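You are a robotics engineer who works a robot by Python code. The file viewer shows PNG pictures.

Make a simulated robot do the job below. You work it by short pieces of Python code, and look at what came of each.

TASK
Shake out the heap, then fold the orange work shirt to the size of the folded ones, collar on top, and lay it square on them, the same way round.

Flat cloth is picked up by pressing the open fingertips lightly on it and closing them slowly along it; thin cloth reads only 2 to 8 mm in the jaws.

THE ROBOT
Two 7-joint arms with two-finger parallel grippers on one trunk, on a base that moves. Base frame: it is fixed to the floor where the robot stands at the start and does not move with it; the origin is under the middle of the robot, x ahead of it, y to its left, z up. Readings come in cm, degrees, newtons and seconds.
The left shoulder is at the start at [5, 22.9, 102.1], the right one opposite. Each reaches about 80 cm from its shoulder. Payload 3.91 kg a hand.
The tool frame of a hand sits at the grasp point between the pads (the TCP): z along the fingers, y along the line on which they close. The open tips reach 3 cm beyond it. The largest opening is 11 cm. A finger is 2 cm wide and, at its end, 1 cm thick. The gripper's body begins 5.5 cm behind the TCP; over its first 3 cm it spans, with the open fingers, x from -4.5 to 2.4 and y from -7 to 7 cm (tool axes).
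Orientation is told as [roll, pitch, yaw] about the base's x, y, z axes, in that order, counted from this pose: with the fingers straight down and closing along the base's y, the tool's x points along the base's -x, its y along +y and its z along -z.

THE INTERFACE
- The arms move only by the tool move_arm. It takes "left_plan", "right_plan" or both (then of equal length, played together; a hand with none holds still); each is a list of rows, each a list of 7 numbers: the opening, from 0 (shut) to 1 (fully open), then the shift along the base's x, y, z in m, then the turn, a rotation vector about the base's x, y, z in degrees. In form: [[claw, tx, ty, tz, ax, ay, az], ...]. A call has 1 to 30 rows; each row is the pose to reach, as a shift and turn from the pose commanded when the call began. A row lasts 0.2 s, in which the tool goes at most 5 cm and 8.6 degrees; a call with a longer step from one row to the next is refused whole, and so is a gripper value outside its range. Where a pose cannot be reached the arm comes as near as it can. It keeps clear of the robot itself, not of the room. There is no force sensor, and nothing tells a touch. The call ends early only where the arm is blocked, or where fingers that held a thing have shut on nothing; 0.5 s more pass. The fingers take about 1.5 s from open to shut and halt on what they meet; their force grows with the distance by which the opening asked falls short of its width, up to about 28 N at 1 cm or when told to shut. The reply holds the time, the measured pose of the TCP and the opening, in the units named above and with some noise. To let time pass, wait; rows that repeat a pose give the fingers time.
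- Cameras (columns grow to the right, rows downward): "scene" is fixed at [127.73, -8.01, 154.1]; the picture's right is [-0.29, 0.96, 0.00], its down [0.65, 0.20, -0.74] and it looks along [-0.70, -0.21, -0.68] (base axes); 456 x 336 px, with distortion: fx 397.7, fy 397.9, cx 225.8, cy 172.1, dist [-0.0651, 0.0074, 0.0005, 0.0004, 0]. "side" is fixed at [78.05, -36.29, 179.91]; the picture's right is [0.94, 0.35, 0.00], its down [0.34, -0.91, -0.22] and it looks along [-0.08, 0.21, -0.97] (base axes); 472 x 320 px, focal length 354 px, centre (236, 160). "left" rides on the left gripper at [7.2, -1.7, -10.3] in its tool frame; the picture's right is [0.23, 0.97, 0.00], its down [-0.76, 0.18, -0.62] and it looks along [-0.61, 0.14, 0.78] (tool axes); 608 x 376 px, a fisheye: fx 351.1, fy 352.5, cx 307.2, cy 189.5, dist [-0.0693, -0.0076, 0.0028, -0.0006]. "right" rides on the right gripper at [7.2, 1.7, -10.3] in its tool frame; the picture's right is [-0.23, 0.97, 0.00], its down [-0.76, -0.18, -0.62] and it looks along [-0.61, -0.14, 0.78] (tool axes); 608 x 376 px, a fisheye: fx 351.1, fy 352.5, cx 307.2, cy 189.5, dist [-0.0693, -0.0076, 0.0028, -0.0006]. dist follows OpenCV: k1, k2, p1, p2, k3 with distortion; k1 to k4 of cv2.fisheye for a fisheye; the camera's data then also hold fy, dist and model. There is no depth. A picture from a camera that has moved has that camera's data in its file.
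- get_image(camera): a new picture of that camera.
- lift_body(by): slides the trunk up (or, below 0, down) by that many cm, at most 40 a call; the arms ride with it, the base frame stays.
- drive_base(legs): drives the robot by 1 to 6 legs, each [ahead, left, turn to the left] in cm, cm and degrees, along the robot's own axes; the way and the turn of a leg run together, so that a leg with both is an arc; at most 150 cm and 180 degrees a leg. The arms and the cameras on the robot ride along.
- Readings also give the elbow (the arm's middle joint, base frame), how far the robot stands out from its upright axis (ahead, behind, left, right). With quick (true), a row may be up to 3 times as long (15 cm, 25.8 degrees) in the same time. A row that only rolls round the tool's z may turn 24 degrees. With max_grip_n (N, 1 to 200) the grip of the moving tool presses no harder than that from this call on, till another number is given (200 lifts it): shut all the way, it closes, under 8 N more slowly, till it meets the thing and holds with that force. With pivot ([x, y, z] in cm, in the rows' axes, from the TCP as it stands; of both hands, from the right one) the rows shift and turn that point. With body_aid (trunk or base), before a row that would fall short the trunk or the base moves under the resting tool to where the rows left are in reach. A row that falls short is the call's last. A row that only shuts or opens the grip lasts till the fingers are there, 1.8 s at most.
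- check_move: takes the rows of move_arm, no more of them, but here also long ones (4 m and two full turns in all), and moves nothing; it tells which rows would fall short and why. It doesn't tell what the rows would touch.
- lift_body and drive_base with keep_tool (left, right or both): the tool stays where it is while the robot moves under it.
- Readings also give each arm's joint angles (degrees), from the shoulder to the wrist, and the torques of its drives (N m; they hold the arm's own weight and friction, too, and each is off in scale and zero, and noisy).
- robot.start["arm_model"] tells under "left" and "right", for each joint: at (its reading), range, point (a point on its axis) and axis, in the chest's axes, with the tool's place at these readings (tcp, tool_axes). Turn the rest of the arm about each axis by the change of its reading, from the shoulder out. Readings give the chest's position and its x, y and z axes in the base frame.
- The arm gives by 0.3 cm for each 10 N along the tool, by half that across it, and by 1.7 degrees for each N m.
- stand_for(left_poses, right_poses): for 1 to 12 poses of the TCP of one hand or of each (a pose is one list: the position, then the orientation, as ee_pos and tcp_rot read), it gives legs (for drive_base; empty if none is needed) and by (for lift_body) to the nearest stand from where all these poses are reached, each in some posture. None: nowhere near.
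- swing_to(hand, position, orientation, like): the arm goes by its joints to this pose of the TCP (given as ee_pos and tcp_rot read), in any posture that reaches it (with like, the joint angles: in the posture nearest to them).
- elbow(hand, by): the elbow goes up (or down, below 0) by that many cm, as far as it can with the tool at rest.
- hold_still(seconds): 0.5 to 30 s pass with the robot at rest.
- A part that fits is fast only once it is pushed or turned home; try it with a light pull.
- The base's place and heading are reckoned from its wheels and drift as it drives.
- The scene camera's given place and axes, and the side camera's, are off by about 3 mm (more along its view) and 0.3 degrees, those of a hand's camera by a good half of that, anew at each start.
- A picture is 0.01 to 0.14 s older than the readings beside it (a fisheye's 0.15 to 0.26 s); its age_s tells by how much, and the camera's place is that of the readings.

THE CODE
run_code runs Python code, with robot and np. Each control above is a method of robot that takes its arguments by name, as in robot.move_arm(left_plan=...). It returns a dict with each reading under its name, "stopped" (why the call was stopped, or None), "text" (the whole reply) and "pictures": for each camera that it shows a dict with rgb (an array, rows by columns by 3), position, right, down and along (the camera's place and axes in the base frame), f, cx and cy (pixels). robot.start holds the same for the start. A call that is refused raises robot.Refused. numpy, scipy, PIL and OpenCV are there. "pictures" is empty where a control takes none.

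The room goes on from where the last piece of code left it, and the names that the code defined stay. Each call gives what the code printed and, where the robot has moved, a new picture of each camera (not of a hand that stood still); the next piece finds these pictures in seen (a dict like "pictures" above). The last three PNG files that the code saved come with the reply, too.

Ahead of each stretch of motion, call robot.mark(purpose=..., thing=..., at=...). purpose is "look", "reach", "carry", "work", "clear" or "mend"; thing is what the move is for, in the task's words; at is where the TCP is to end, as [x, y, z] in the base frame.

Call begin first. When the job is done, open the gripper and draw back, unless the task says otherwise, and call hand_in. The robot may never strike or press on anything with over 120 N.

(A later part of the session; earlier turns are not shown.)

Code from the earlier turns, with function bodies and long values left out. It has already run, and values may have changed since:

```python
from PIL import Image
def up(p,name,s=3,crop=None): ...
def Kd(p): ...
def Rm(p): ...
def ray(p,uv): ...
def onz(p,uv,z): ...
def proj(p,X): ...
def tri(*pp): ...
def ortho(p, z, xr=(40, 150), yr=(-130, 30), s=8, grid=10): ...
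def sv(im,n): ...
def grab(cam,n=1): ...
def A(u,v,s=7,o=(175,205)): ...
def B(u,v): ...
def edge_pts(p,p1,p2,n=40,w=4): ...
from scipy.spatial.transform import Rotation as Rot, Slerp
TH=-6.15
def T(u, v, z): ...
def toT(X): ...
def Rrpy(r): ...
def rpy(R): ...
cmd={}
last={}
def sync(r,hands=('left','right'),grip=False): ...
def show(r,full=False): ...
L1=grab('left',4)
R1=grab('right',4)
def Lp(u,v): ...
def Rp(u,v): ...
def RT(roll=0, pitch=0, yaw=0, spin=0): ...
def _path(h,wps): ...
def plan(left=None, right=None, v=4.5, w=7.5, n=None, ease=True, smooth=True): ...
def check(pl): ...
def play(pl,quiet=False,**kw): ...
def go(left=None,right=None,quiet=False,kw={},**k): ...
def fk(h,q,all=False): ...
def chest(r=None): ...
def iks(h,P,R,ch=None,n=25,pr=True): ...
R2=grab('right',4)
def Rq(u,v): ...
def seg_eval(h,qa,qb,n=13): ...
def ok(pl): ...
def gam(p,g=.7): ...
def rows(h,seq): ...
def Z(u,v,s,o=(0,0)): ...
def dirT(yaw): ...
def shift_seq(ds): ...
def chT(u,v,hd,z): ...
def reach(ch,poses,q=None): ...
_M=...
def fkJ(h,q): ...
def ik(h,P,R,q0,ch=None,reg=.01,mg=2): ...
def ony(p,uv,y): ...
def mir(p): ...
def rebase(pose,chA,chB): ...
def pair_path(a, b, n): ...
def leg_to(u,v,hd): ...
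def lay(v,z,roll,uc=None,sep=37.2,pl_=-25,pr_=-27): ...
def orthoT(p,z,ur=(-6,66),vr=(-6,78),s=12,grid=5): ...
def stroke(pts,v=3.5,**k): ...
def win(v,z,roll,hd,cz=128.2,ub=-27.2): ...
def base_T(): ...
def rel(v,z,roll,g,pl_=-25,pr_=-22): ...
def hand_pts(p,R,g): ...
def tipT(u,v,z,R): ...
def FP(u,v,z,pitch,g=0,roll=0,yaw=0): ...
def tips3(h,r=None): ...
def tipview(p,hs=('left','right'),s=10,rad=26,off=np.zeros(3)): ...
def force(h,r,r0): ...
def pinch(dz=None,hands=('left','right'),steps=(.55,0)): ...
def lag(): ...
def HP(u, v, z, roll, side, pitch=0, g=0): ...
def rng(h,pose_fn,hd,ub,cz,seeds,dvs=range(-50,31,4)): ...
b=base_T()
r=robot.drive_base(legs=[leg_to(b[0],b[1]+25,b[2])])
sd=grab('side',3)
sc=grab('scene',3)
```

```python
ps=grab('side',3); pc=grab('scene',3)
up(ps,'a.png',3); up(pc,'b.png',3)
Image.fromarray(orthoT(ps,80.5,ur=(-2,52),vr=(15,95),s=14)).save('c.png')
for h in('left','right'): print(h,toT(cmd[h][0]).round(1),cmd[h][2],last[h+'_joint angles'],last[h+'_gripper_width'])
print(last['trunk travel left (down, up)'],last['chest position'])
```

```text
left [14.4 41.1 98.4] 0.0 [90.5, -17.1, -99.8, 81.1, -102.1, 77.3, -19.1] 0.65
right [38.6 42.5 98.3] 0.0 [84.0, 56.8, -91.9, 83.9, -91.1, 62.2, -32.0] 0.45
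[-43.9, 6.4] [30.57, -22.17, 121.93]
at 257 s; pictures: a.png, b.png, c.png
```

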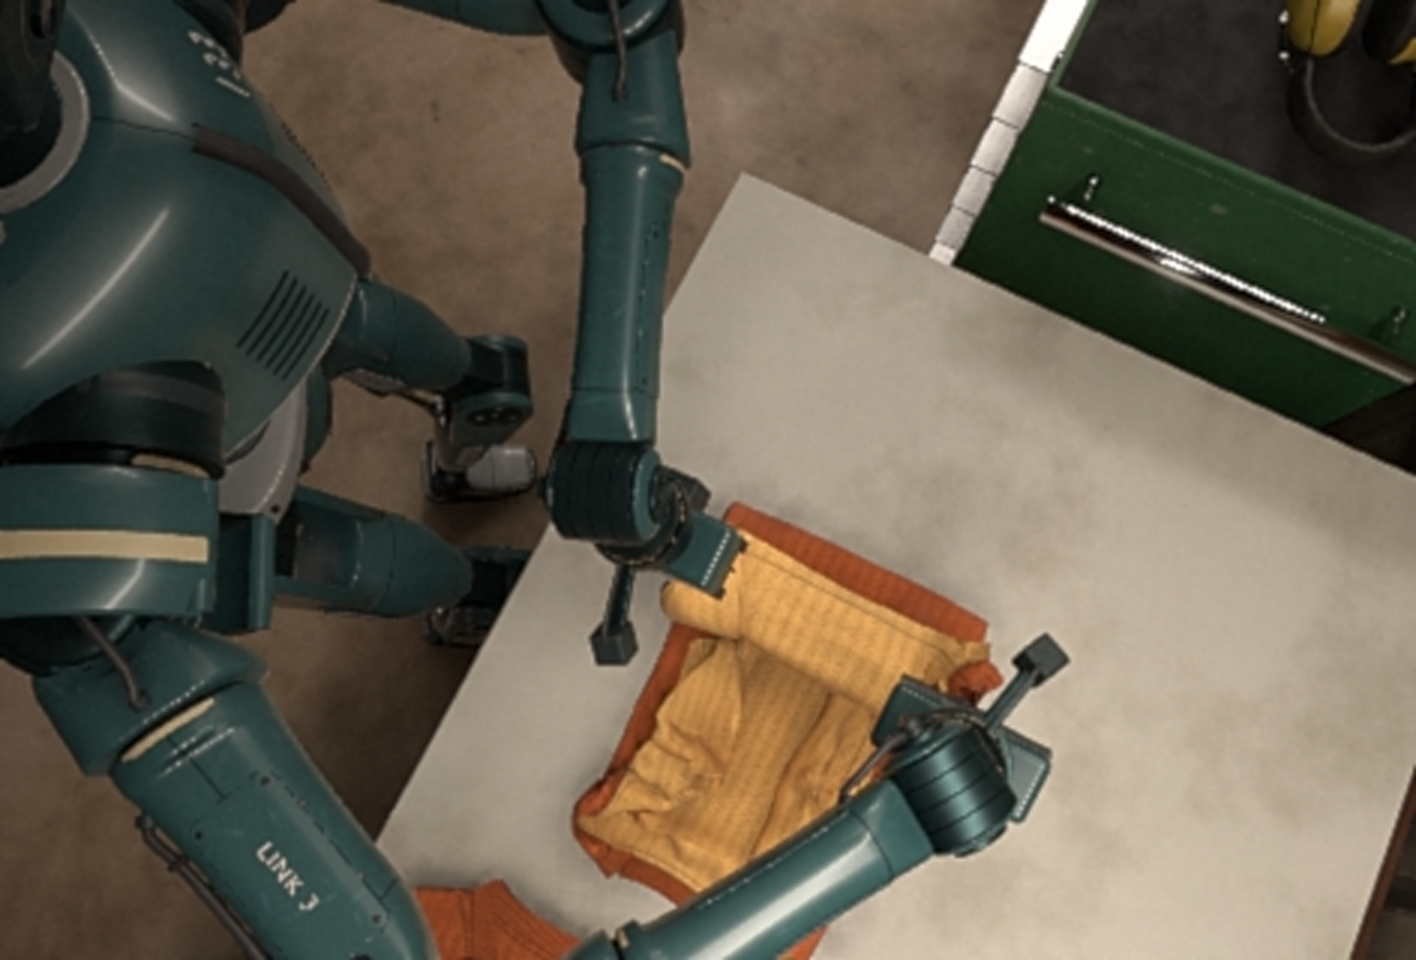

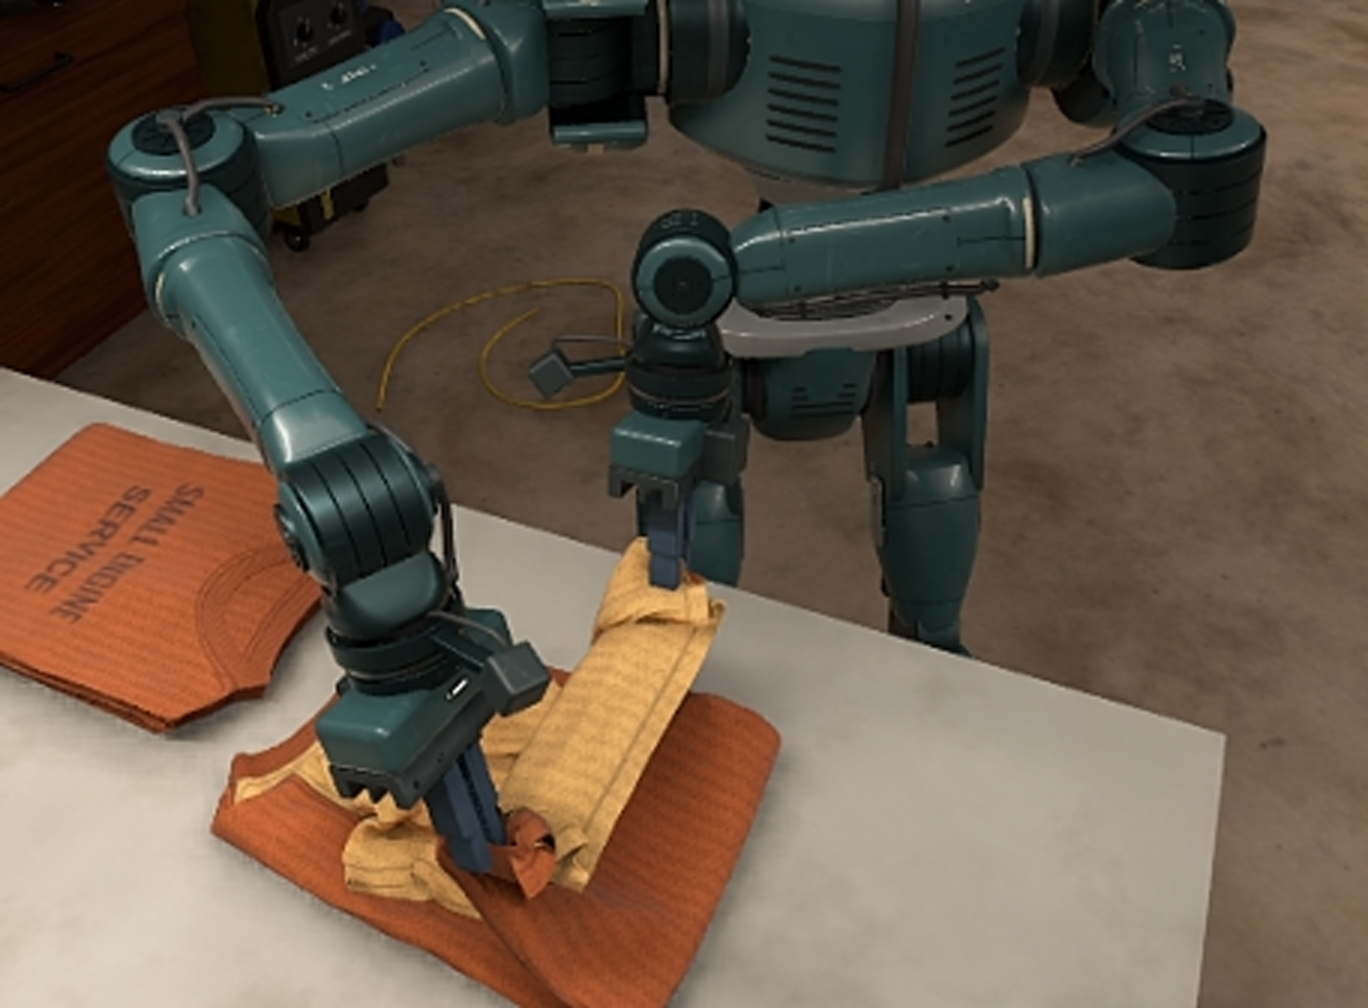

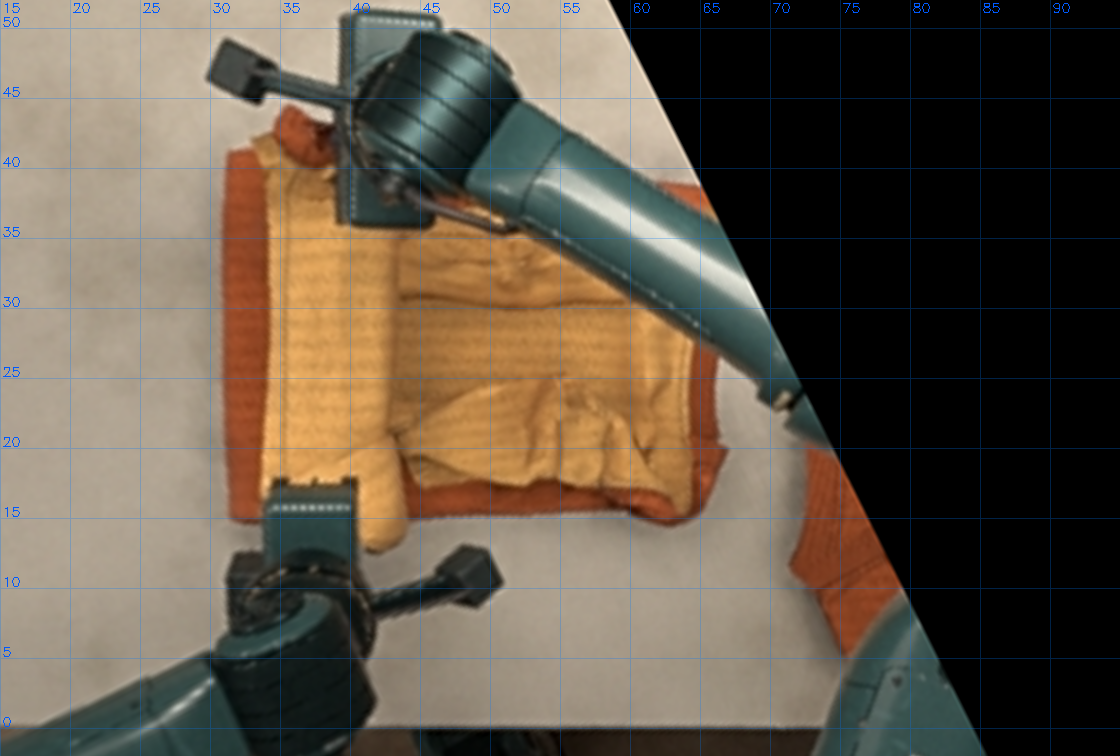

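```python
cz=last['chest position'][2]
L0=tuple(cmd['left']);R0=tuple(cmd['right'])
L1=HP(15.3,47,95,20,1,-10);R1=HP(39.2,47.5,95,32,-1,-10);L2=HP(15.5,56.5,86,48,1,-5);R2=HP(39,57,86,58,-1,-5)
print(chest()[0],chT(-26.4,42.2,29.4,cz)[0])
for tgt in [(-22,63,12),(-22.5,62,14),(-23,62,17)]:
    print(tgt,leg_to(*tgt))
    q=None
    for s in (.25,.5,.75,1):
        b=np.array(base_T())*(1-s)+np.array(tgt)*s
        q=reach(chT(*b,cz),[(L0,R0)],q)
    q=reach(chT(*tgt,cz),[(L1,R1),(L2,R2)],q)
```

```text
Traceback (most recent call last):
  File "code91", line 3, in <module>
    L1=HP(15.3,47,95,20,1,-10);R1=HP(39.2,47.5,95,32,-1,-10);L2=HP(15.5,56.5,86,48,1,-5);R2=HP(39,57,86,58,-1,-5)
  File "code81", line 4, in HP
    R=Rot.from_euler('z',TH,degrees=True).as_matrix()@Rot.from_euler('x',roll,degrees=True).as_matrix()@Rot.from_euler('y',pitch,degrees=True).as_matrix()@Rrpy([0,0,90*side])
                                                                                                                                                           ~~~~^^^^^^^^^^^^^^^
  File "code6", line 10, in Rrpy
    def Rrpy(r): return Rot.from_euler('xyz',r,degrees=True).as_matrix()@R0
                        ~~~~~~~~~~~~~~~~~~~~~~~~~~~~~~~~~~~~~~~~~~~~~~~~^~~
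ValueError: setting an array element with a sequence. The requested array has an inhomogeneous shape after 1 dimensions. The detected shape was (3,) + inhomogeneous part.
at 257 s; pictures: none, as the robot has not moved
```

```python
R0=np.diag([-1.,1,-1])
print(np.abs(Rrpy(last['left_tcp_rot'])-cmd['left'][1]).max())
La=tuple(cmd['left']);Ra=tuple(cmd['right'])
Lb=HP(15.3,47,95,20,1,-10);Rb=HP(39.2,47.5,95,32,-1,-10);Lc=HP(15.5,56.5,86,48,1,-5);Rc=HP(39,57,86,58,-1,-5)
print(chest()[0],chT(-26.4,42.2,29.4,cz)[0])
for tgt in [(-22,63,12),(-22.5,62,14),(-23,62,17)]:
    print(tgt,leg_to(*tgt))
    q=None
    for s in (.25,.5,.75,1):
        b=np.array(base_T())*(1-s)+np.array(tgt)*s
        q=reach(chT(*b,cz),[(La,Ra)],q)
    q=reach(chT(*tgt,cz),[(Lb,Rb),(Lc,Rc)],q)
```

```text
0.0
[ 30.57 -22.17 121.93] [ 30.83097639 -22.27885362 121.93      ]
(-22, 63, 12) [-3.2, -21.1, -17.4]
l [14. 41. 98.] e0.0 q[92, -2, -101, 95, -103, 77, -15] el[ -1.  14. 123.] | r [39. 43. 98.] e0.0 q[85, 42, -92, 78, -93, 63, -27] el[ 19.  73. 120.] | 
l [14. 41. 98.] e0.0 q[93, 12, -103, 106, -105, 76, -14] el[ -0.  14. 123.] | r [39. 43. 98.] e0.0 q[85, 27, -92, 68, -93, 63, -26] el[ 19.  74. 119.] | 
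l [14. 41. 98.] e0.0 q[95, 27, -105, 116, -106, 75, -15] el[ -1.  15. 124.] | r [39. 43. 98.] e0.0 q[85, 10, -92, 54, -92, 64, -28] el[ 19.  73. 119.] | 
l [14. 41. 98.] e0.0 q[96, 43, -107, 124, -108, 74, -18] el[ -3.  15. 124.] | r [39. 43. 98.] e0.0 q[84, -10, -90, 30, -90, 65, -37] el[ 15.  71. 119.] | 
l [15. 48. 98.] e0.0 q[97, 17, -109, 113, -103, 91, -7] el[  6.  26. 125.] | r [39. 49. 98.] e0.0 q[79, 14, -86, 60, -91, 53, -32] el[ 18.  83. 116.] | 
l [15. 59. 88.] e0.0 q[75, -21, -117, 67, -108, 111, -11] el[  7.  46. 114.] | r [39. 60. 88.] e0.0 q[51, 26, -60, 56, -67, 49, -79] el[ 12.  91. 105.] | 
(-22.5, 62, 14) [-3.6, -19.9, -15.3]
l [14. 41. 98.] e0.0 q[92, -3, -101, 94, -103, 77, -16] el[ -1.  14. 123.] | r [39. 43. 98.] e0.0 q[85, 44, -92, 78, -93, 63, -28] el[ 19.  73. 120.] | 
l [14. 41. 98.] e0.0 q[93, 10, -102, 104, -104, 76, -15] el[ -1.  14. 123.] | r [39. 43. 98.] e0.0 q[85, 29, -92, 70, -93, 63, -26] el[ 20.  74. 119.] | 
l [14. 41. 98.] e0.0 q[94, 24, -104, 113, -106, 75, -15] el[ -1.  15. 124.] | r [39. 43. 98.] e0.0 q[85, 14, -92, 57, -93, 64, -27] el[ 19.  73. 119.] | 
l [14. 41. 98.] e0.0 q[96, 38, -106, 121, -107, 74, -18] el[ -3.  15. 124.] | r [39. 43. 98.] e0.0 q[84, -3, -91, 38, -91, 64, -33] el[ 17.  72. 119.] | 
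l [15. 48. 98.] e0.0 q[96, 12, -108, 109, -102, 90, -8] el[  5.  26. 125.] | r [39. 49. 98.] e0.0 q[79, 19, -87, 64, -91, 53, -31] el[ 18.  84. 116.] | 
l [15. 59. 88.] e1.3 q[72, -21, -113, 66, -115, 113, -14] el[  6.  45. 112.] | r [39. 60. 88.] e0.0 q[50, 30, -59, 58, -65, 49, -80] el[ 12.  91. 105.] | 
(-23, 62, 17) [-4.6, -19.6, -12.3]
l [14. 41. 98.] e0.0 q[92, -4, -101, 93, -103, 77, -17] el[ -2.  15. 123.] | r [39. 43. 98.] e0.0 q[85, 45, -92, 79, -93, 63, -27] el[ 19.  73. 120.] | 
l [14. 41. 98.] e0.0 q[93, 8, -102, 102, -104, 76, -16] el[ -2.  15. 123.] | r [39. 43. 98.] e0.0 q[85, 32, -92, 71, -93, 63, -25] el[ 20.  74. 119.] | 
l [14. 41. 98.] e0.0 q[94, 21, -104, 110, -105, 75, -17] el[ -2.  15. 124.] | r [39. 43. 98.] e0.0 q[85, 18, -92, 60, -93, 64, -26] el[ 20.  74. 119.] | 
l [14. 41. 98.] e0.0 q[95, 34, -106, 117, -106, 73, -21] el[ -4.  16. 124.] | r [39. 43. 98.] e0.0 q[84, 2, -91, 43, -92, 64, -30] el[ 18.  73. 119.] | 
l [15. 48. 98.] e0.0 q[96, 9, -108, 105, -102, 90, -11] el[  4.  27. 125.] | r [39. 49. 98.] e0.0 q[79, 23, -87, 67, -91, 52, -29] el[ 19.  84. 116.] | 
l [15. 59. 88.] e2.6 q[70, -21, -110, 66, -120, 113, -18] el[  4.  43. 111.] | r [39. 60. 88.] e0.0 q[48, 34, -58, 60, -64, 48, -80] el[ 13.  92. 105.] |
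at 257 s; pictures: none, as the robot has not moved
```

```python
robot.mark(purpose='work',thing='fold the orange work shirt: hem up to the shoulders',at=[float(x) for x in Lc[0]])
r=robot.drive_base(legs=[leg_to(-22.2,63.3,12)],keep_tool='both'); last.update(r); show(r); print(r['stopped']); print(base_T())
sync(r)
for h in('left','right'): print(h,toT(cmd[h][0]).round(1),cmd[h][2])
pl=plan(left=[Lb,Lc],right=[Rb,Rc],v=3,w=6)
print(len(pl['left'])); print(ok(pl))
```

```text
t 261.9 stopped None base [32.38, -43.06, 5.9] chest [32.44, -43.03, 122.19]
  left [71.54, -25.22, 98.45] T [14.4 40.8 98.4] [-14.1, -2.0, 83.4] w 0.65 q [95.3, 43.0, -106.8, 123.1, -108.4, 73.7, -18.8] elb [57.09, 2.3, 123.82]
  right [95.39, -29.36, 98.31] T [38.5 42.3 98.3] [10.2, 18.4, -96.8] w 0.45 q [83.2, -11.9, -88.4, 26.2, -91.9, 64.7, -38.6] elb [68.4, -54.11, 118.71]
None
[-22.6  62.7  12. ]
left [14.4 40.8 98.4] 0.0
right [38.5 42.3 98.3] 0.0
9
9 rows: every row is in reach
True
at 262 s; pictures: scene, side
```

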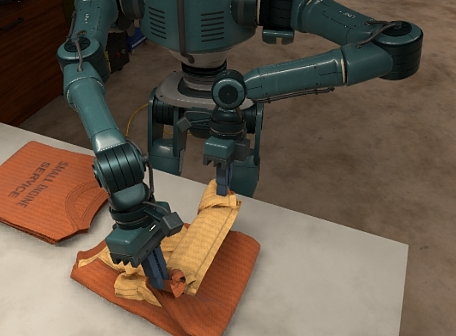

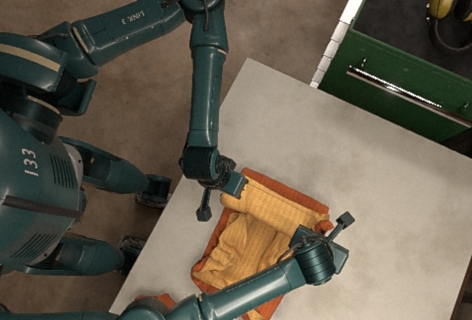

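```python
Lc=HP(15.4,54.5,88,42,1,-6);Rc=HP(39,55,88,52,-1,-6)
pl=plan(left=[Lb,Lc],right=[Rb,Rc],v=3,w=6)
if ok(pl): r=play(pl)
ps=grab('side',3); pc=grab('scene',3)
up(pc,'b.png',3)
Image.fromarray(orthoT(ps,80.5,ur=(-2,52),vr=(15,95),s=14)).save('c.png')
```

```text
8 rows: every row is in reach
t 264.2 stopped None base [32.37, -43.06, 5.9] chest [32.44, -42.98, 122.2]
  left [70.54, -40.92, 90.24] T [15.1 56.5 90.2] [-6.0, -41.9, 84.0] w 0.35 q [83.9, -15.2, -118.3, 78.7, -101.2, 103.8, -7.1] elb [65.21, -26.61, 118.08]
  right [93.9, -44.29, 89.81] T [38.7 57.3 89.8] [6.0, 52.0, -96.3] w 0.42 q [58.1, 25.9, -69.5, 59.0, -71.4, 45.4, -67.8] elb [65.39, -74.7, 107.6]
at 264 s; pictures: scene, right, left, side, b.png, c.png
```

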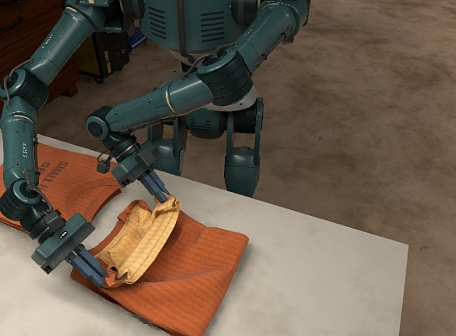

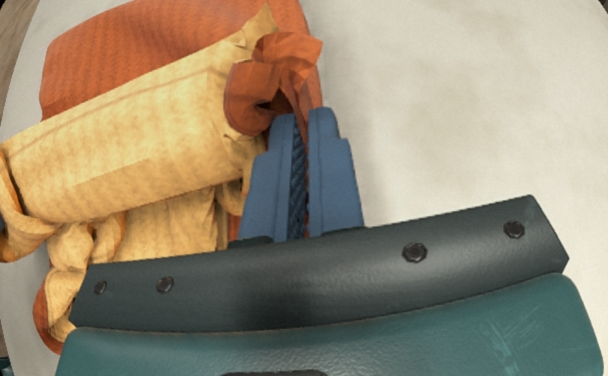

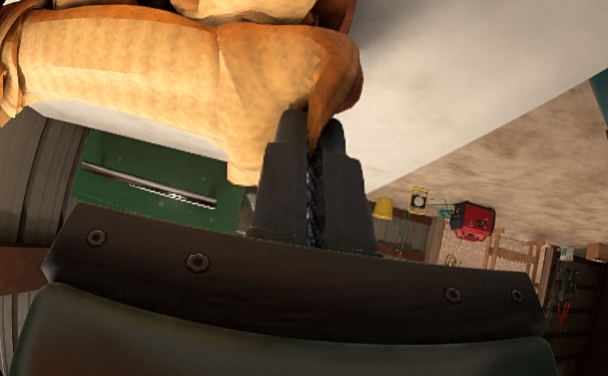

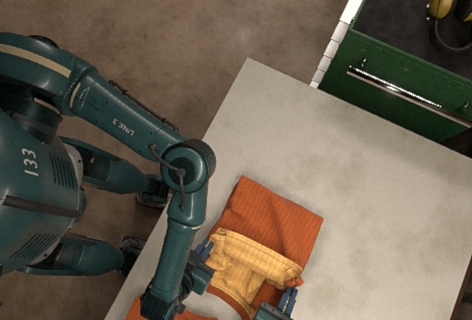

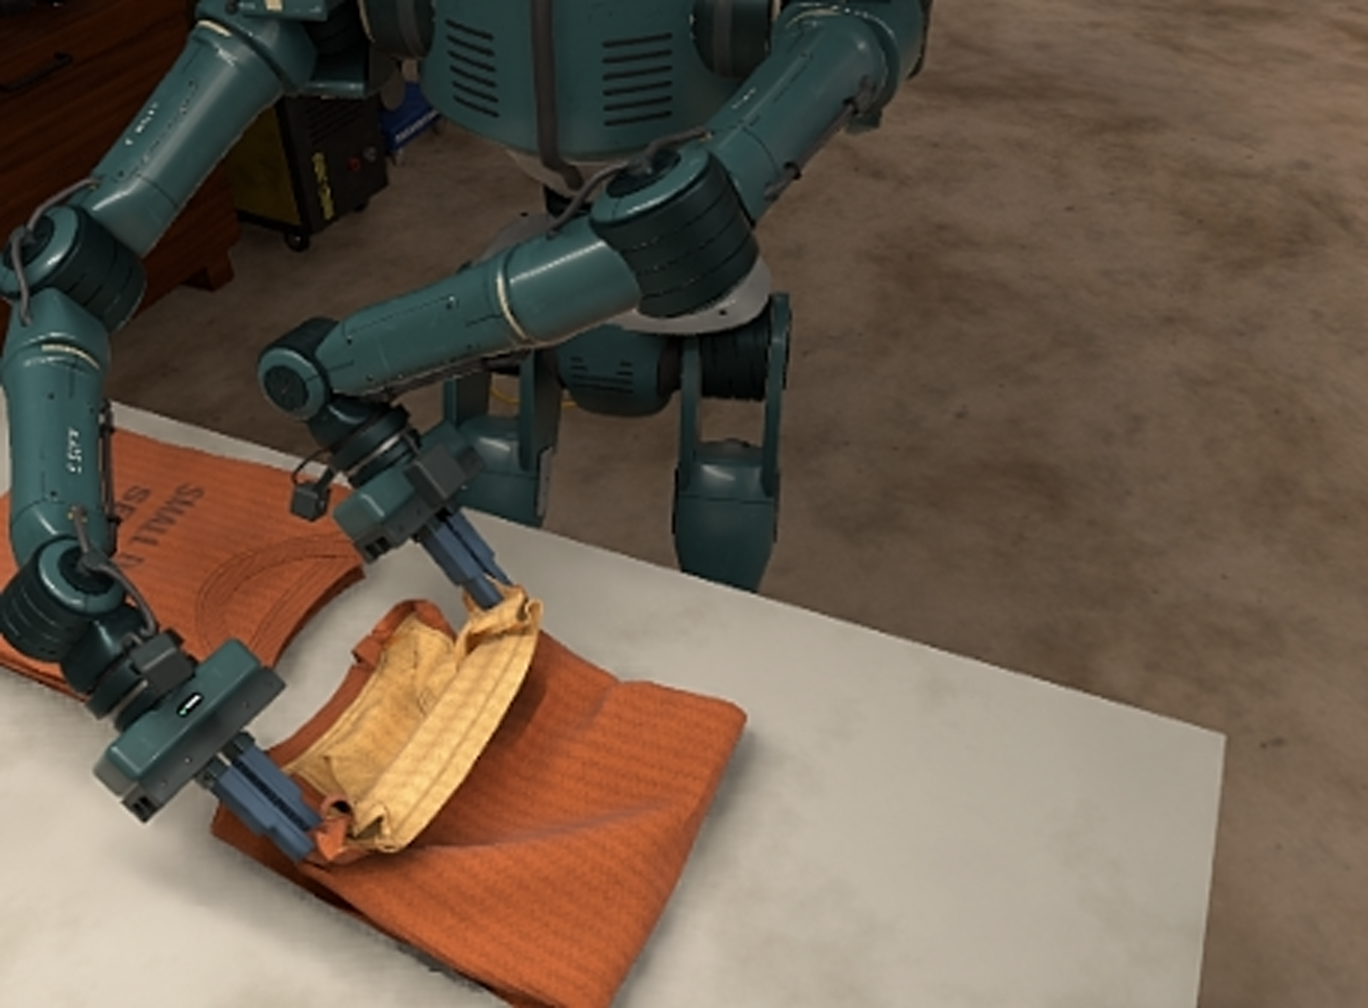

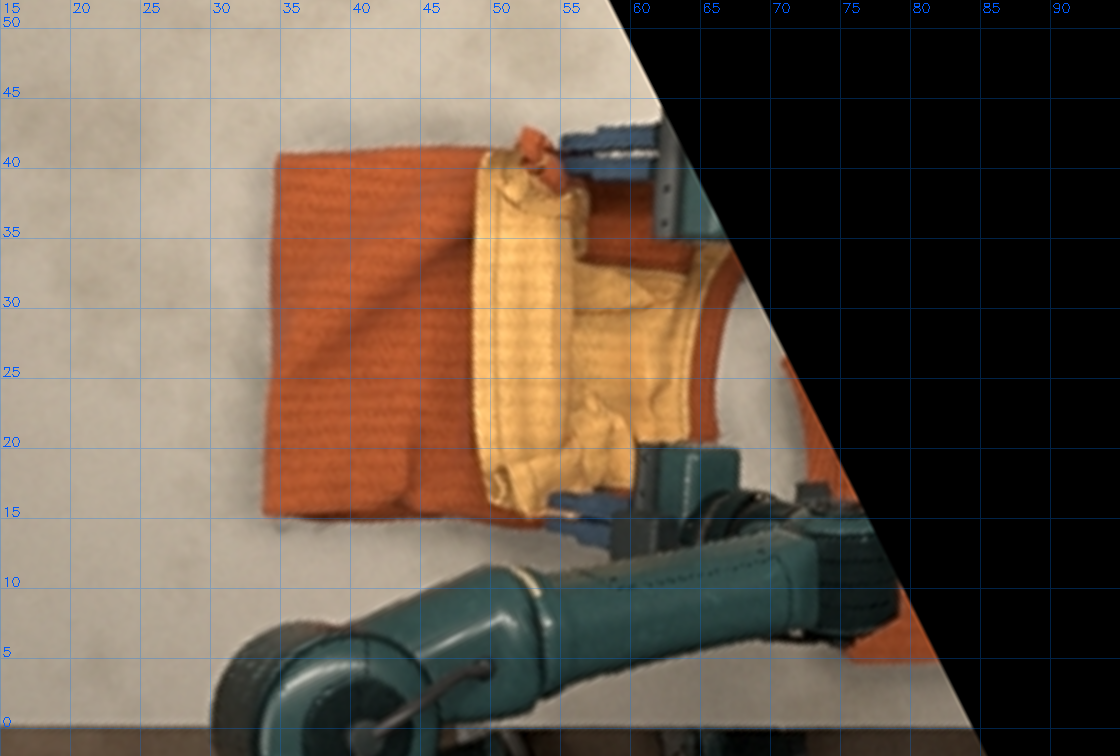

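```python
for h in('left','right'): print(h,_M[h][3].tolist())
def GP(u,v,z,roll,spin,pitch=0,g=0,yaw=0):
    # closing along v; spin 0: camera toward the robot, 180: camera in front; roll>0: wrist to the right
    R=Rot.from_euler('z',TH+yaw,degrees=True).as_matrix()@Rot.from_euler('x',roll,degrees=True).as_matrix()@Rot.from_euler('y',pitch,degrees=True).as_matrix()@Rrpy([0,0,spin])
    return (tipT(u,v,z,R),R,g)
def umin(hd): return -(16.6*np.cos(np.radians(hd))+19.6*abs(np.sin(np.radians(hd))))-1.8
qs={h:np.array(last[h+'_joint angles']) for h in('left','right')}
import time
def seeds(h):
    b=np.array([90,10,-100,85,-100,75,0.]) if h=='left' else np.array([80,25,-88,65,-88,60,0.])
    o=[]
    for j7 in(-100,0,100):
        s=b.copy();s[6]=j7;o.append(s)
    return o
t0=time.time()
for h,u in(('left',18.5),('right',37.5)):
    for spin in(0,180):
        for hd in(0,15,30):
            print(h,spin,hd,[rng(h,lambda dv:GP(u,dv,z,ro,spin,-10),hd,umin(hd),122,seeds(h),range(-44,33,4)) for z,ro in((80,-40),(80,-25))])
print(time.time()-t0)
```

```text
left [[-66.0, 170.0], [-23.0, 147.0], [-147.0, 147.0], [2.0, 144.0], [-164.0, 164.0], [-115.0, 115.0], [-172.0, 172.0]]
right [[-66.0, 170.0], [-23.0, 147.0], [-147.0, 147.0], [2.0, 144.0], [-164.0, 164.0], [-115.0, 115.0], [-172.0, 172.0]]
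left 0 0 [(-44, 28), (-44, 24)]
left 0 15 [(-44, 20), (-44, 16)]
left 0 30 [(-32, 8), (-40, 4)]
left 180 0 [(-44, 28), (-44, 24)]
left 180 15 [(-44, 20), (-44, 16)]
left 180 30 [(-32, 8), (-40, 4)]
right 0 0 [(12, 32), (4, 32)]
right 0 15 [(8, 32), (0, 32)]
right 0 30 [(0, 32), (-8, 32)]
right 180 0 [(12, 32), (4, 32)]
right 180 15 [(8, 32), (0, 32)]
right 180 30 [(0, 32), (-8, 32)]
5.421295404434204
at 264 s; pictures: none, as the robot has not moved
```

```python
print('lift at old u')
for h,u in(('left',17),('right',36)):
    for hd in(0,15,30):
        print(h,hd,[rng(h,lambda dv:GP(u,dv,z,ro,0 if h=='left' else 180,-10),hd,umin(hd),127,seeds(h),range(-60,45,4)) for z,ro in((80,-35),(100,0),(117,0),(117,30),(117,60))])
print('lay')
for cz in(127,118):
  for h,u in(('left',10),('right',29)):
    for hd in(-15,0,15,30):
        print(cz,h,hd,[rng(h,lambda dv:GP(u,dv,z,ro,0 if h=='left' else 180,-5),hd,umin(hd),cz,seeds(h),range(-60,45,4)) for z,ro in((119,10),(119,35),(119,60),(102,45),(85,35),(85,50),(85,65))])
```

```text
lift at old u
left 0 [(-56, 28), (-60, 16), (-52, 16), (-60, 8), (-60, -8)]
left 15 [(-48, 20), (-60, 8), (-60, 8), (-56, -4), (-60, -16)]
left 30 [(-32, 8), (-60, -4), (-56, -4), (-60, -12), (-60, -24)]
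right 0 [(12, 44), (-12, 44), (-12, 44), (-24, 44), (-32, 40)]
right 15 [(8, 44), (-16, 44), (-16, 44), (-28, 44), (-36, 40)]
right 30 [(0, 44), (-24, 44), (-24, 44), (-32, 44), (-44, 40)]
lay
127 left -15 [(-48, 24), (-56, 12), (-60, 0), (-60, 8), (-60, 12), (-60, 4), (-60, -4)]
127 left 0 [(-48, 12), (-60, 4), (-60, -8), (-60, 0), (-60, 4), (-60, -4), (-60, -12)]
127 left 15 [(-52, 4), (-60, -4), (-60, -16), (-60, -8), (-60, -4), (-60, -12), (-60, -20)]
127 left 30 [(-60, -4), (-56, -12), (-60, -24), (-60, -16), (-60, -12), (-60, -20), (-60, -28)]
127 right -15 [(-4, 44), (-12, 40), (-20, 36), (-16, 36), (-8, 32), (-8, 20), None]
127 right 0 [(-16, 44), (-28, 44), (-36, 44), (-32, 44), (-24, 44), (-28, 40), (-24, 32)]
127 right 15 [(-24, 44), (-36, 44), (-40, 44), (-36, 44), (-28, 44), (-32, 40), (-28, 32)]
127 right 30 [(-32, 44), (-40, 44), (-48, 44), (-44, 44), (-36, 44), (-36, 36), (-36, 28)]
118 left -15 [(-60, 20), (-20, 8), (-24, -4), (-60, 8), (-60, 12), (-60, 4), (-60, -4)]
118 left 0 [(-32, 12), (-28, 4), (-32, -8), (-60, 0), (-60, 4), (-60, -4), (-56, -12)]
118 left 15 [(-48, 4), (-52, -4), (-60, -12), (-60, -8), (-60, -4), (-60, -12), (-60, -20)]
118 left 30 [(-60, -4), (-52, -12), (-60, -20), (-60, -16), (-60, -12), (-60, -20), (-60, -28)]
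118 right -15 [(0, 40), (-12, 36), (-20, 32), (-16, 40), (-12, 36), (-16, 32), (-16, 24)]
118 right 0 [(-16, 44), (-24, 44), (-32, 44), (-32, 44), (-28, 44), (-28, 44), (-32, 40)]
118 right 15 [(-20, 44), (-32, 44), (-40, 40), (-40, 44), (-32, 44), (-36, 44), (-36, 40)]
118 right 30 [(-28, 44), (-36, 44), (-44, 40), (-44, 44), (-40, 44), (-40, 44), (-40, 36)]
at 264 s; pictures: none, as the robot has not moved
```

```python
def edge(h,fn,hd,ub,cz,lo,hi,side,mg=3):
    # bisect for the window's edge; side=+1: largest dv, -1: smallest
    s=seeds(h)
    def good(dv):
        p=fn(dv)
        for q0 in s:
            q,e,_=ik(h,p[0],p[1],q0,chT(ub,0,hd,cz),mg=mg)
            if e<.2 and q[3]>24: return True
        return False
    a,b=(lo,hi) if side>0 else (hi,lo)
    if not good(a): return None
    for _ in range(6):
        m=(a+b)/2
        if good(m): a=m
        else: b=m
    return round(a)
for hd in(-6,0,8):
  for du in(0,-4):
    for cz in(127,121,115):
        ub=umin(hd)+du
        print(hd,round(ub,1),cz,'Rmin z114 r35/45',[edge('right',lambda dv:GP(29,dv,114,ro,180,pi),hd,ub,cz,-55,5,-1) for ro,pi in((35,-5),(45,-5),(35,-18))],
          'Lmax z85 r45',[edge('left',lambda dv:GP(10,dv,85,45,0,pi),hd,ub,cz,-25,25,1) for pi in(10,-5,-18)],
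          'Lmax hang r35',[edge('left',lambda dv:GP(10,dv,115,35,0,pi),hd,ub,cz,-20,25,1) for pi in(-5,-18)])
```

```text
-6 -20.4 127 Rmin z114 r35/45 [-24, -27, -26] Lmax z85 r45 [5, 4, 3] Lmax hang r35 [10, None]
-6 -20.4 121 Rmin z114 r35/45 [-24, -27, -26] Lmax z85 r45 [5, 5, 3] Lmax hang r35 [10, 10]
-6 -20.4 115 Rmin z114 r35/45 [-22, -26, -25] Lmax z85 r45 [5, 5, 3] Lmax hang r35 [9, 10]
-6 -24.4 127 Rmin z114 r35/45 [-21, -24, -24] Lmax z85 r45 [3, 5, 5] Lmax hang r35 [10, 10]
-6 -24.4 121 Rmin z114 r35/45 [-20, -24, -24] Lmax z85 r45 [5, 5, 5] Lmax hang r35 [10, 10]
-6 -24.4 115 Rmin z114 r35/45 [-19, -23, -23] Lmax z85 r45 [5, 5, 5] Lmax hang r35 [8, 10]
0 -18.4 127 Rmin z114 r35/45 [-30, -32, -31] Lmax z85 r45 [2, 1, 0] Lmax hang r35 [6, None]
0 -18.4 121 Rmin z114 r35/45 [-29, -32, -31] Lmax z85 r45 [2, 1, -1] Lmax hang r35 [7, 6]
0 -18.4 115 Rmin z114 r35/45 [-28, -32, -30] Lmax z85 r45 [2, 1, -2] Lmax hang r35 [6, 7]
0 -22.4 127 Rmin z114 r35/45 [-27, -31, -29] Lmax z85 r45 [1, 2, 1] Lmax hang r35 [6, 6]
0 -22.4 121 Rmin z114 r35/45 [-27, -30, -29] Lmax z85 r45 [2, 2, 1] Lmax hang r35 [6, 7]
0 -22.4 115 Rmin z114 r35/45 [-25, -29, -28] Lmax z85 r45 [2, 2, 1] Lmax hang r35 [6, 7]
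8 -21.0 127 Rmin z114 r35/45 [-33, -36, -34] Lmax z85 r45 [-4, -3, -3] Lmax hang r35 [2, 2]
8 -21.0 121 Rmin z114 r35/45 [-32, -36, -34] Lmax z85 r45 [-3, -3, -4] Lmax hang r35 [2, 3]
8 -21.0 115 Rmin z114 r35/45 [-32, -35, -33] Lmax z85 r45 [-3, -3, -4] Lmax hang r35 [2, 4]
8 -25.0 127 Rmin z114 r35/45 [-31, -34, -33] Lmax z85 r45 [-5, -3, -2] Lmax hang r35 [2, 2]
8 -25.0 121 Rmin z114 r35/45 [-30, -33, -32] Lmax z85 r45 [-4, -3, -3] Lmax hang r35 [2, 3]
8 -25.0 115 Rmin z114 r35/45 [-28, -32, -32] Lmax z85 r45 [-4, -3, -3] Lmax hang r35 [2, 4]
at 264 s; pictures: none, as the robot has not moved
```

```python
Ld=HP(15.6,55.0,84.6,44,1,-6);Rd=HP(39,55.6,84.6,54,-1,-6)
pl=plan(left=[Ld],right=[Rd],v=2.5,w=6)
o=lambda p,g:(p[0],p[1],g)
pl['left']+=[o(Ld,.27)];pl['right']+=[o(Rd,.27)]
if ok(pl): r=play(pl,quiet=True)
Le=HP(15.6,59.5,89.5,38,1,-6,.3);Re=HP(39,60.5,89,46,-1,-6,.3)
robot.mark(purpose='clear',thing='hem of the orange work shirt',at=[float(x) for x in Le[0]])
pl=plan(left=[Le],right=[Re],v=3.5,w=6)
if ok(pl): r=play(pl)
ps=grab('side',3); pc=grab('scene',3)
up(pc,'b.png',3)
Image.fromarray(orthoT(ps,80.5,ur=(-2,52),vr=(15,95),s=14)).save('c.png')
```

```text
4 rows: every row is in reach
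3 rows: every row is in reach
t 267.0 stopped None base [32.37, -43.06, 5.9] chest [32.44, -42.98, 122.19]
  left [70.23, -45.69, 91.9] T [15.3 61.3 91.9] [-6.3, -37.8, 84.2] w 3.25 q [84.2, -20.4, -114.4, 73.1, -99.6, 103.8, -8.2] elb [64.52, -29.39, 118.51]
  right [93.38, -49.6, 91.0] T [38.7 62.7 91. ] [6.1, 46.2, -96.3] w 3.23 q [60.5, 33.7, -71.7, 65.7, -74.5, 48.9, -63.0] elb [64.7, -78.51, 109.51]
at 267 s; pictures: scene, right, left, side, b.png, c.png
```

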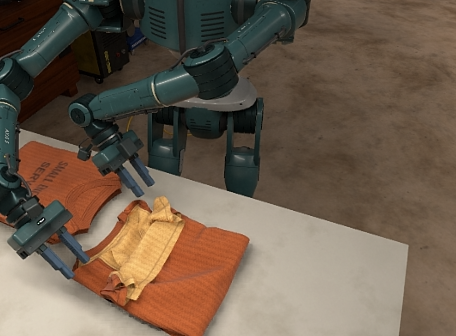

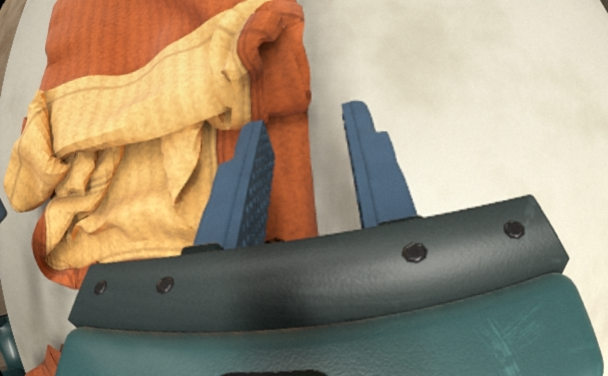

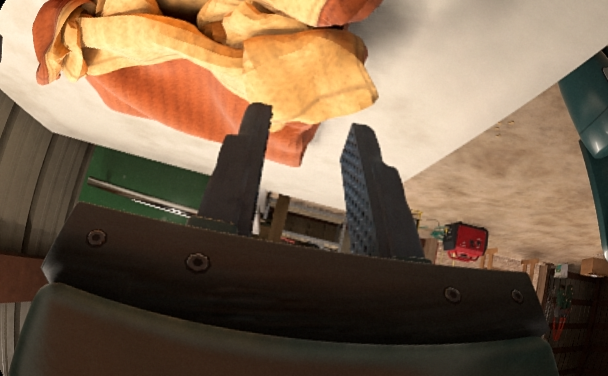

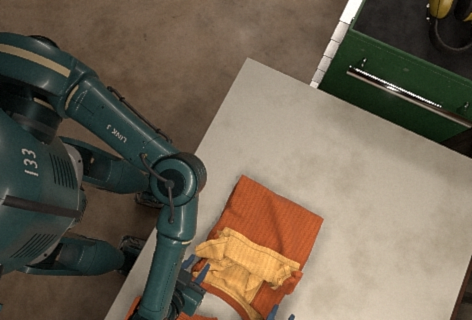

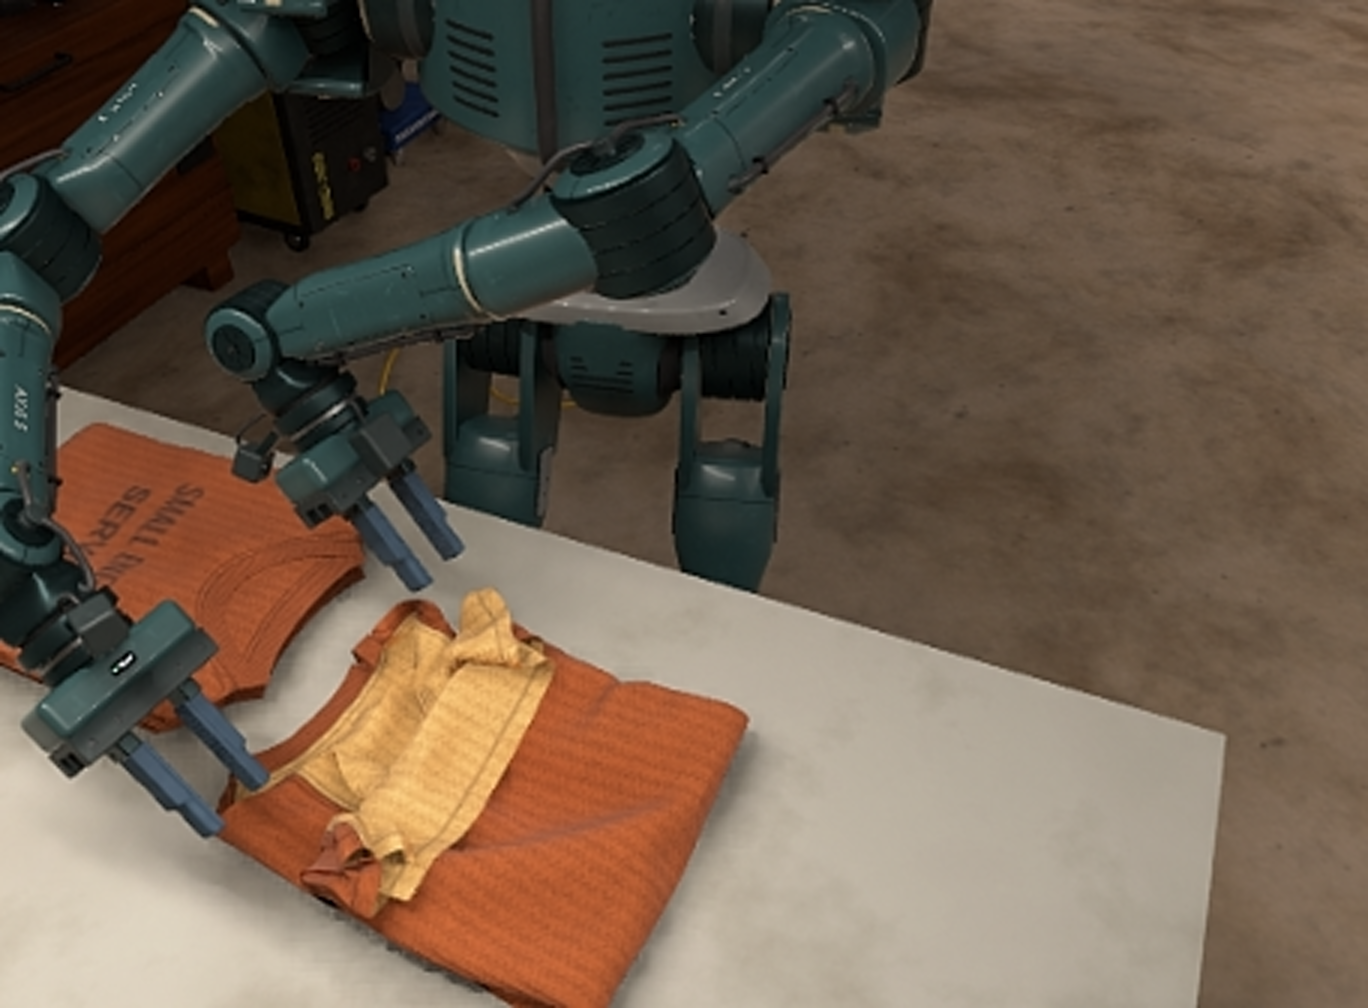

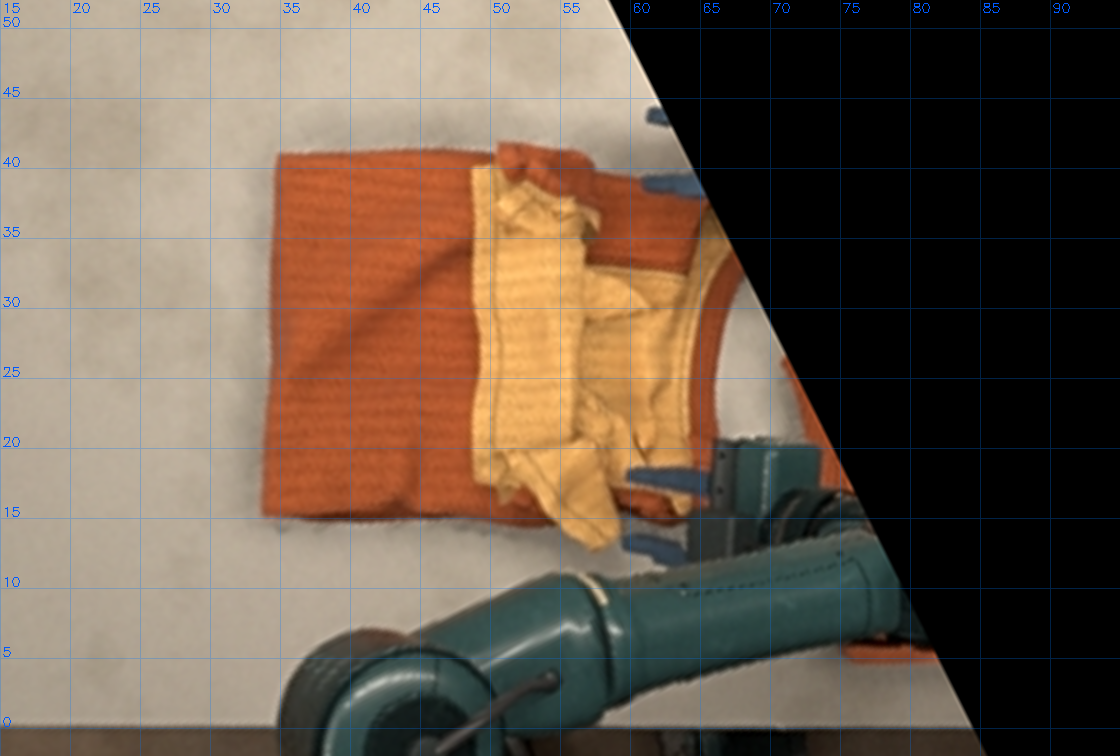

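```python
cz=last['chest position'][2]
B1=(-19.7,28.3,0)
chB=chT(*B1,cz);chA=chest()
PL=lambda u,v,z,ro,g,pi=-5:GP(u,v,z,ro,0,pi,g)
PR=lambda u,v,z,ro,g,pi=-10:GP(u,v,z,ro,180,pi,g)
preL=PL(18.7,32.5,89,-22,.5);preR=PR(37.5,33.5,89,-22,.5)
tL=rebase(preL,chB,chA);tR=rebase(preR,chB,chA)
pl=plan(left=[tL],right=[tR],v=4,w=8)
print(len(pl['left']),ok(pl))
q=reach(chA,list(zip(pl['left'],pl['right']))[2::3]+[(tL,tR)])
print('grasp')
q=reach(chB,[(PL(18.7,34,80,-22,0),PR(37.5,35,80,-22,0)),(PL(18.7,35,90,-5,0),PR(37.5,35.5,90,-5,0)),(PL(17,34,103,15,0),PR(36,34,103,15,0)),(PL(10,32,116,36,0),PR(29,32,116,36,0))],q)
print('keep')
for vb in(40,50,60): q=reach(chT(-19.7,vb,0,cz),[(PL(10,32,116,36,0),PR(29,32,116,36,0))],q)
print('lay')
q=reach(chT(-19.7,104,0,cz),[(PL(10,v,z,ro,0),PR(29,v,z,ro,0)) for v,z,ro in((76,116,36),(82,110,44),(92,100,45),(100,90,45),(104.5,85,45))],q)
```

```text
13 rows: every row is in reach
13 True
l [15. 61. 92.] e0.0 q[87, -13, -113, 88, -106, 94, -17] el[  8.  41. 120.] | r [38. 61. 91.] e0.0 q[63, 34, -77, 78, -103, 47, -19] el[ 14.  94. 111.] | 
l [15. 60. 92.] e0.0 q[90, -2, -113, 101, -113, 80, -31] el[  8.  36. 121.] | r [36. 59. 91.] e0.0 q[66, 27, -80, 82, -124, 62, 17] el[ 15.  91. 111.] | 
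l [15. 59. 92.] e0.0 q[90, 9, -114, 108, -116, 64, -50] el[  7.  30. 122.] | r [35. 57. 92.] e0.0 q[70, 16, -83, 75, -130, 80, 39] el[ 16.  84. 112.] | 
l [15. 58. 92.] e0.0 q[89, 19, -113, 109, -109, 48, -79] el[  5.  25. 121.] | r [34. 55. 92.] e0.0 q[72, 1, -84, 57, -130, 94, 51] el[ 16.  76. 113.] | 
l [15. 58. 92.] e0.0 q[89, 20, -113, 108, -106, 46, -85] el[  5.  24. 121.] | r [34. 55. 92.] e0.0 q[72, -1, -84, 53, -130, 96, 52] el[ 15.  75. 113.] | 
grasp
l [18. 33. 83.] e0.0 q[78, 14, -117, 97, -115, 40, -84] el[ 15.  -0. 115.] | r [37. 34. 83.] e0.0 q[64, -4, -87, 41, -133, 84, 50] el[ 13.  47. 109.] | 
l [18. 35. 93.] e0.0 q[92, 4, -111, 98, -97, 65, -84] el[ 16.   5. 122.] | r [37. 35. 93.] e0.0 q[69, 13, -75, 69, -123, 89, 52] el[ 14.  56. 112.] | 
l [ 17.  35. 106.] e0.0 q[106, -5, -102, 91, -78, 92, -87] el[ 15.  10. 130.] | r [ 35.  35. 106.] e0.0 q[73, 22, -61, 83, -109, 92, 55] el[ 14.  61. 114.] | 
l [ 10.  34. 118.] e0.0 q[126, -15, -98, 87, -55, 113, -87] el[  9.  15. 139.] | r [ 28.  34. 118.] e0.0 q[73, 29, -45, 101, -94, 91, 68] el[ 12.  65. 115.] | 
keep
l [ 10.  34. 118.] e0.0 q[128, 6, -99, 111, -56, 110, -85] el[ 10.  16. 141.] | r [ 28.  34. 118.] e0.0 q[78, 12, -53, 92, -102, 87, 75] el[ 16.  68. 117.] | 
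l [ 10.  34. 118.] e0.0 q[129, 26, -102, 126, -61, 112, -89] el[  8.  16. 140.] | r [ 28.  34. 118.] e0.0 q[82, -3, -57, 77, -107, 83, 77] el[ 16.  69. 119.] | 
l [ 10.  34. 118.] e0.0 q[138, 46, -112, 136, -69, 113, -103] el[  1.  16. 139.] | r [ 28.  34. 118.] e0.0 q[89, -21, -61, 53, -107, 75, 73] el[ 14.  70. 123.] | 
lay
l [ 10.  78. 118.] e0.0 q[138, 46, -112, 136, -69, 113, -103] el[  1.  60. 139.] | r [ 28.  78. 118.] e0.0 q[89, -21, -61, 53, -107, 75, 73] el[ 14. 114. 123.] | 
l [ 10.  84. 112.] e0.0 q[127, 24, -115, 133, -70, 107, -86] el[  9.  70. 139.] | r [ 28.  84. 112.] e0.0 q[74, -4, -62, 78, -111, 68, 77] el[ 15. 123. 114.] | 
l [ 10.  94. 102.] e0.0 q[110, -1, -118, 117, -73, 101, -74] el[ 15.  83. 132.] | r [ 28.  94. 102.] e0.0 q[60, 15, -64, 93, -112, 62, 70] el[ 12. 133. 108.] | 
l [ 10. 102.  92.] e0.0 q[95, -18, -125, 94, -79, 98, -75] el[ 14.  92. 123.] | r [ 28. 102.  92.] e0.0 q[48, 27, -64, 93, -108, 52, 55] el[  7. 139. 104.] | 
l [ 10. 107.  87.] e0.0 q[76, -21, -121, 78, -93, 107, -78] el[ 13.  94. 115.] | r [ 28. 107.  87.] e0.0 q[43, 31, -63, 90, -103, 48, 43] el[  5. 142. 103.] |
at 267 s; pictures: scene, side
```

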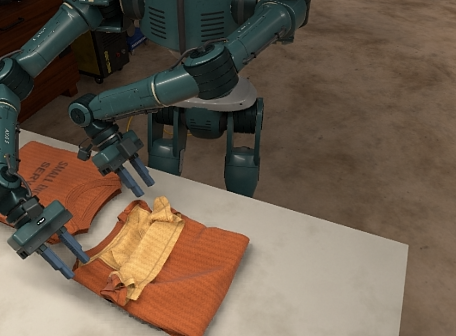

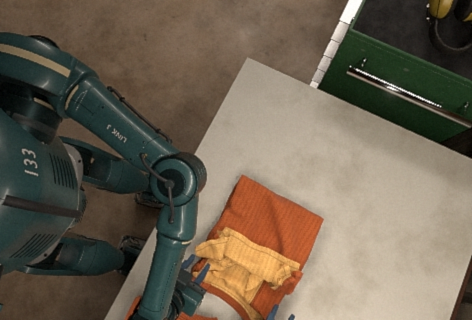

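```python
robot.mark(purpose='reach',thing='folded edge of the orange work shirt',at=[float(x) for x in PL(18.7,34,80,-22,0)[0]])
r=play(pl,quiet=True)
if not r.get('bad'):
    r=robot.drive_base(legs=[leg_to(*B1)]); last.update(r); show(r); print(r['stopped'],base_T()); sync(r)
ps=grab('side',3); pc=grab('scene',3); pL=grab('left',2); pR=grab('right',2)
up(pc,'b.png',3)
Image.fromarray(orthoT(ps,80.5,ur=(-2,52),vr=(15,95),s=14)).save('c.png')
Image.fromarray(np.hstack([orthoT(pL,80.5,ur=(5,50),vr=(20,70),s=14),orthoT(pR,80.5,ur=(5,50),vr=(20,70),s=14)])).save('a.png')
```

```text
t 274.0 stopped None base [39.46, -8.97, -6.9] chest [39.33, -8.9, 122.19]
  left [76.91, -16.18, 91.84] T [18.8 31.2 91.8] [-22.2, -4.6, -4.2] w 5.58 q [89.3, 20.3, -113.6, 108.9, -106.4, 45.9, -83.7] elb [77.5, 18.81, 121.0]
  right [95.2, -19.23, 91.72] T [37.3 32.3 91.7] [22.3, 9.3, 177.6] w 5.58 q [76.0, -1.8, -92.3, 52.5, -120.9, 92.4, 54.4] elb [71.8, -32.69, 114.6]
None [-19.2  28.   -0.8]
at 274 s; pictures: scene, right, left, side, b.png, c.png, a.png
```

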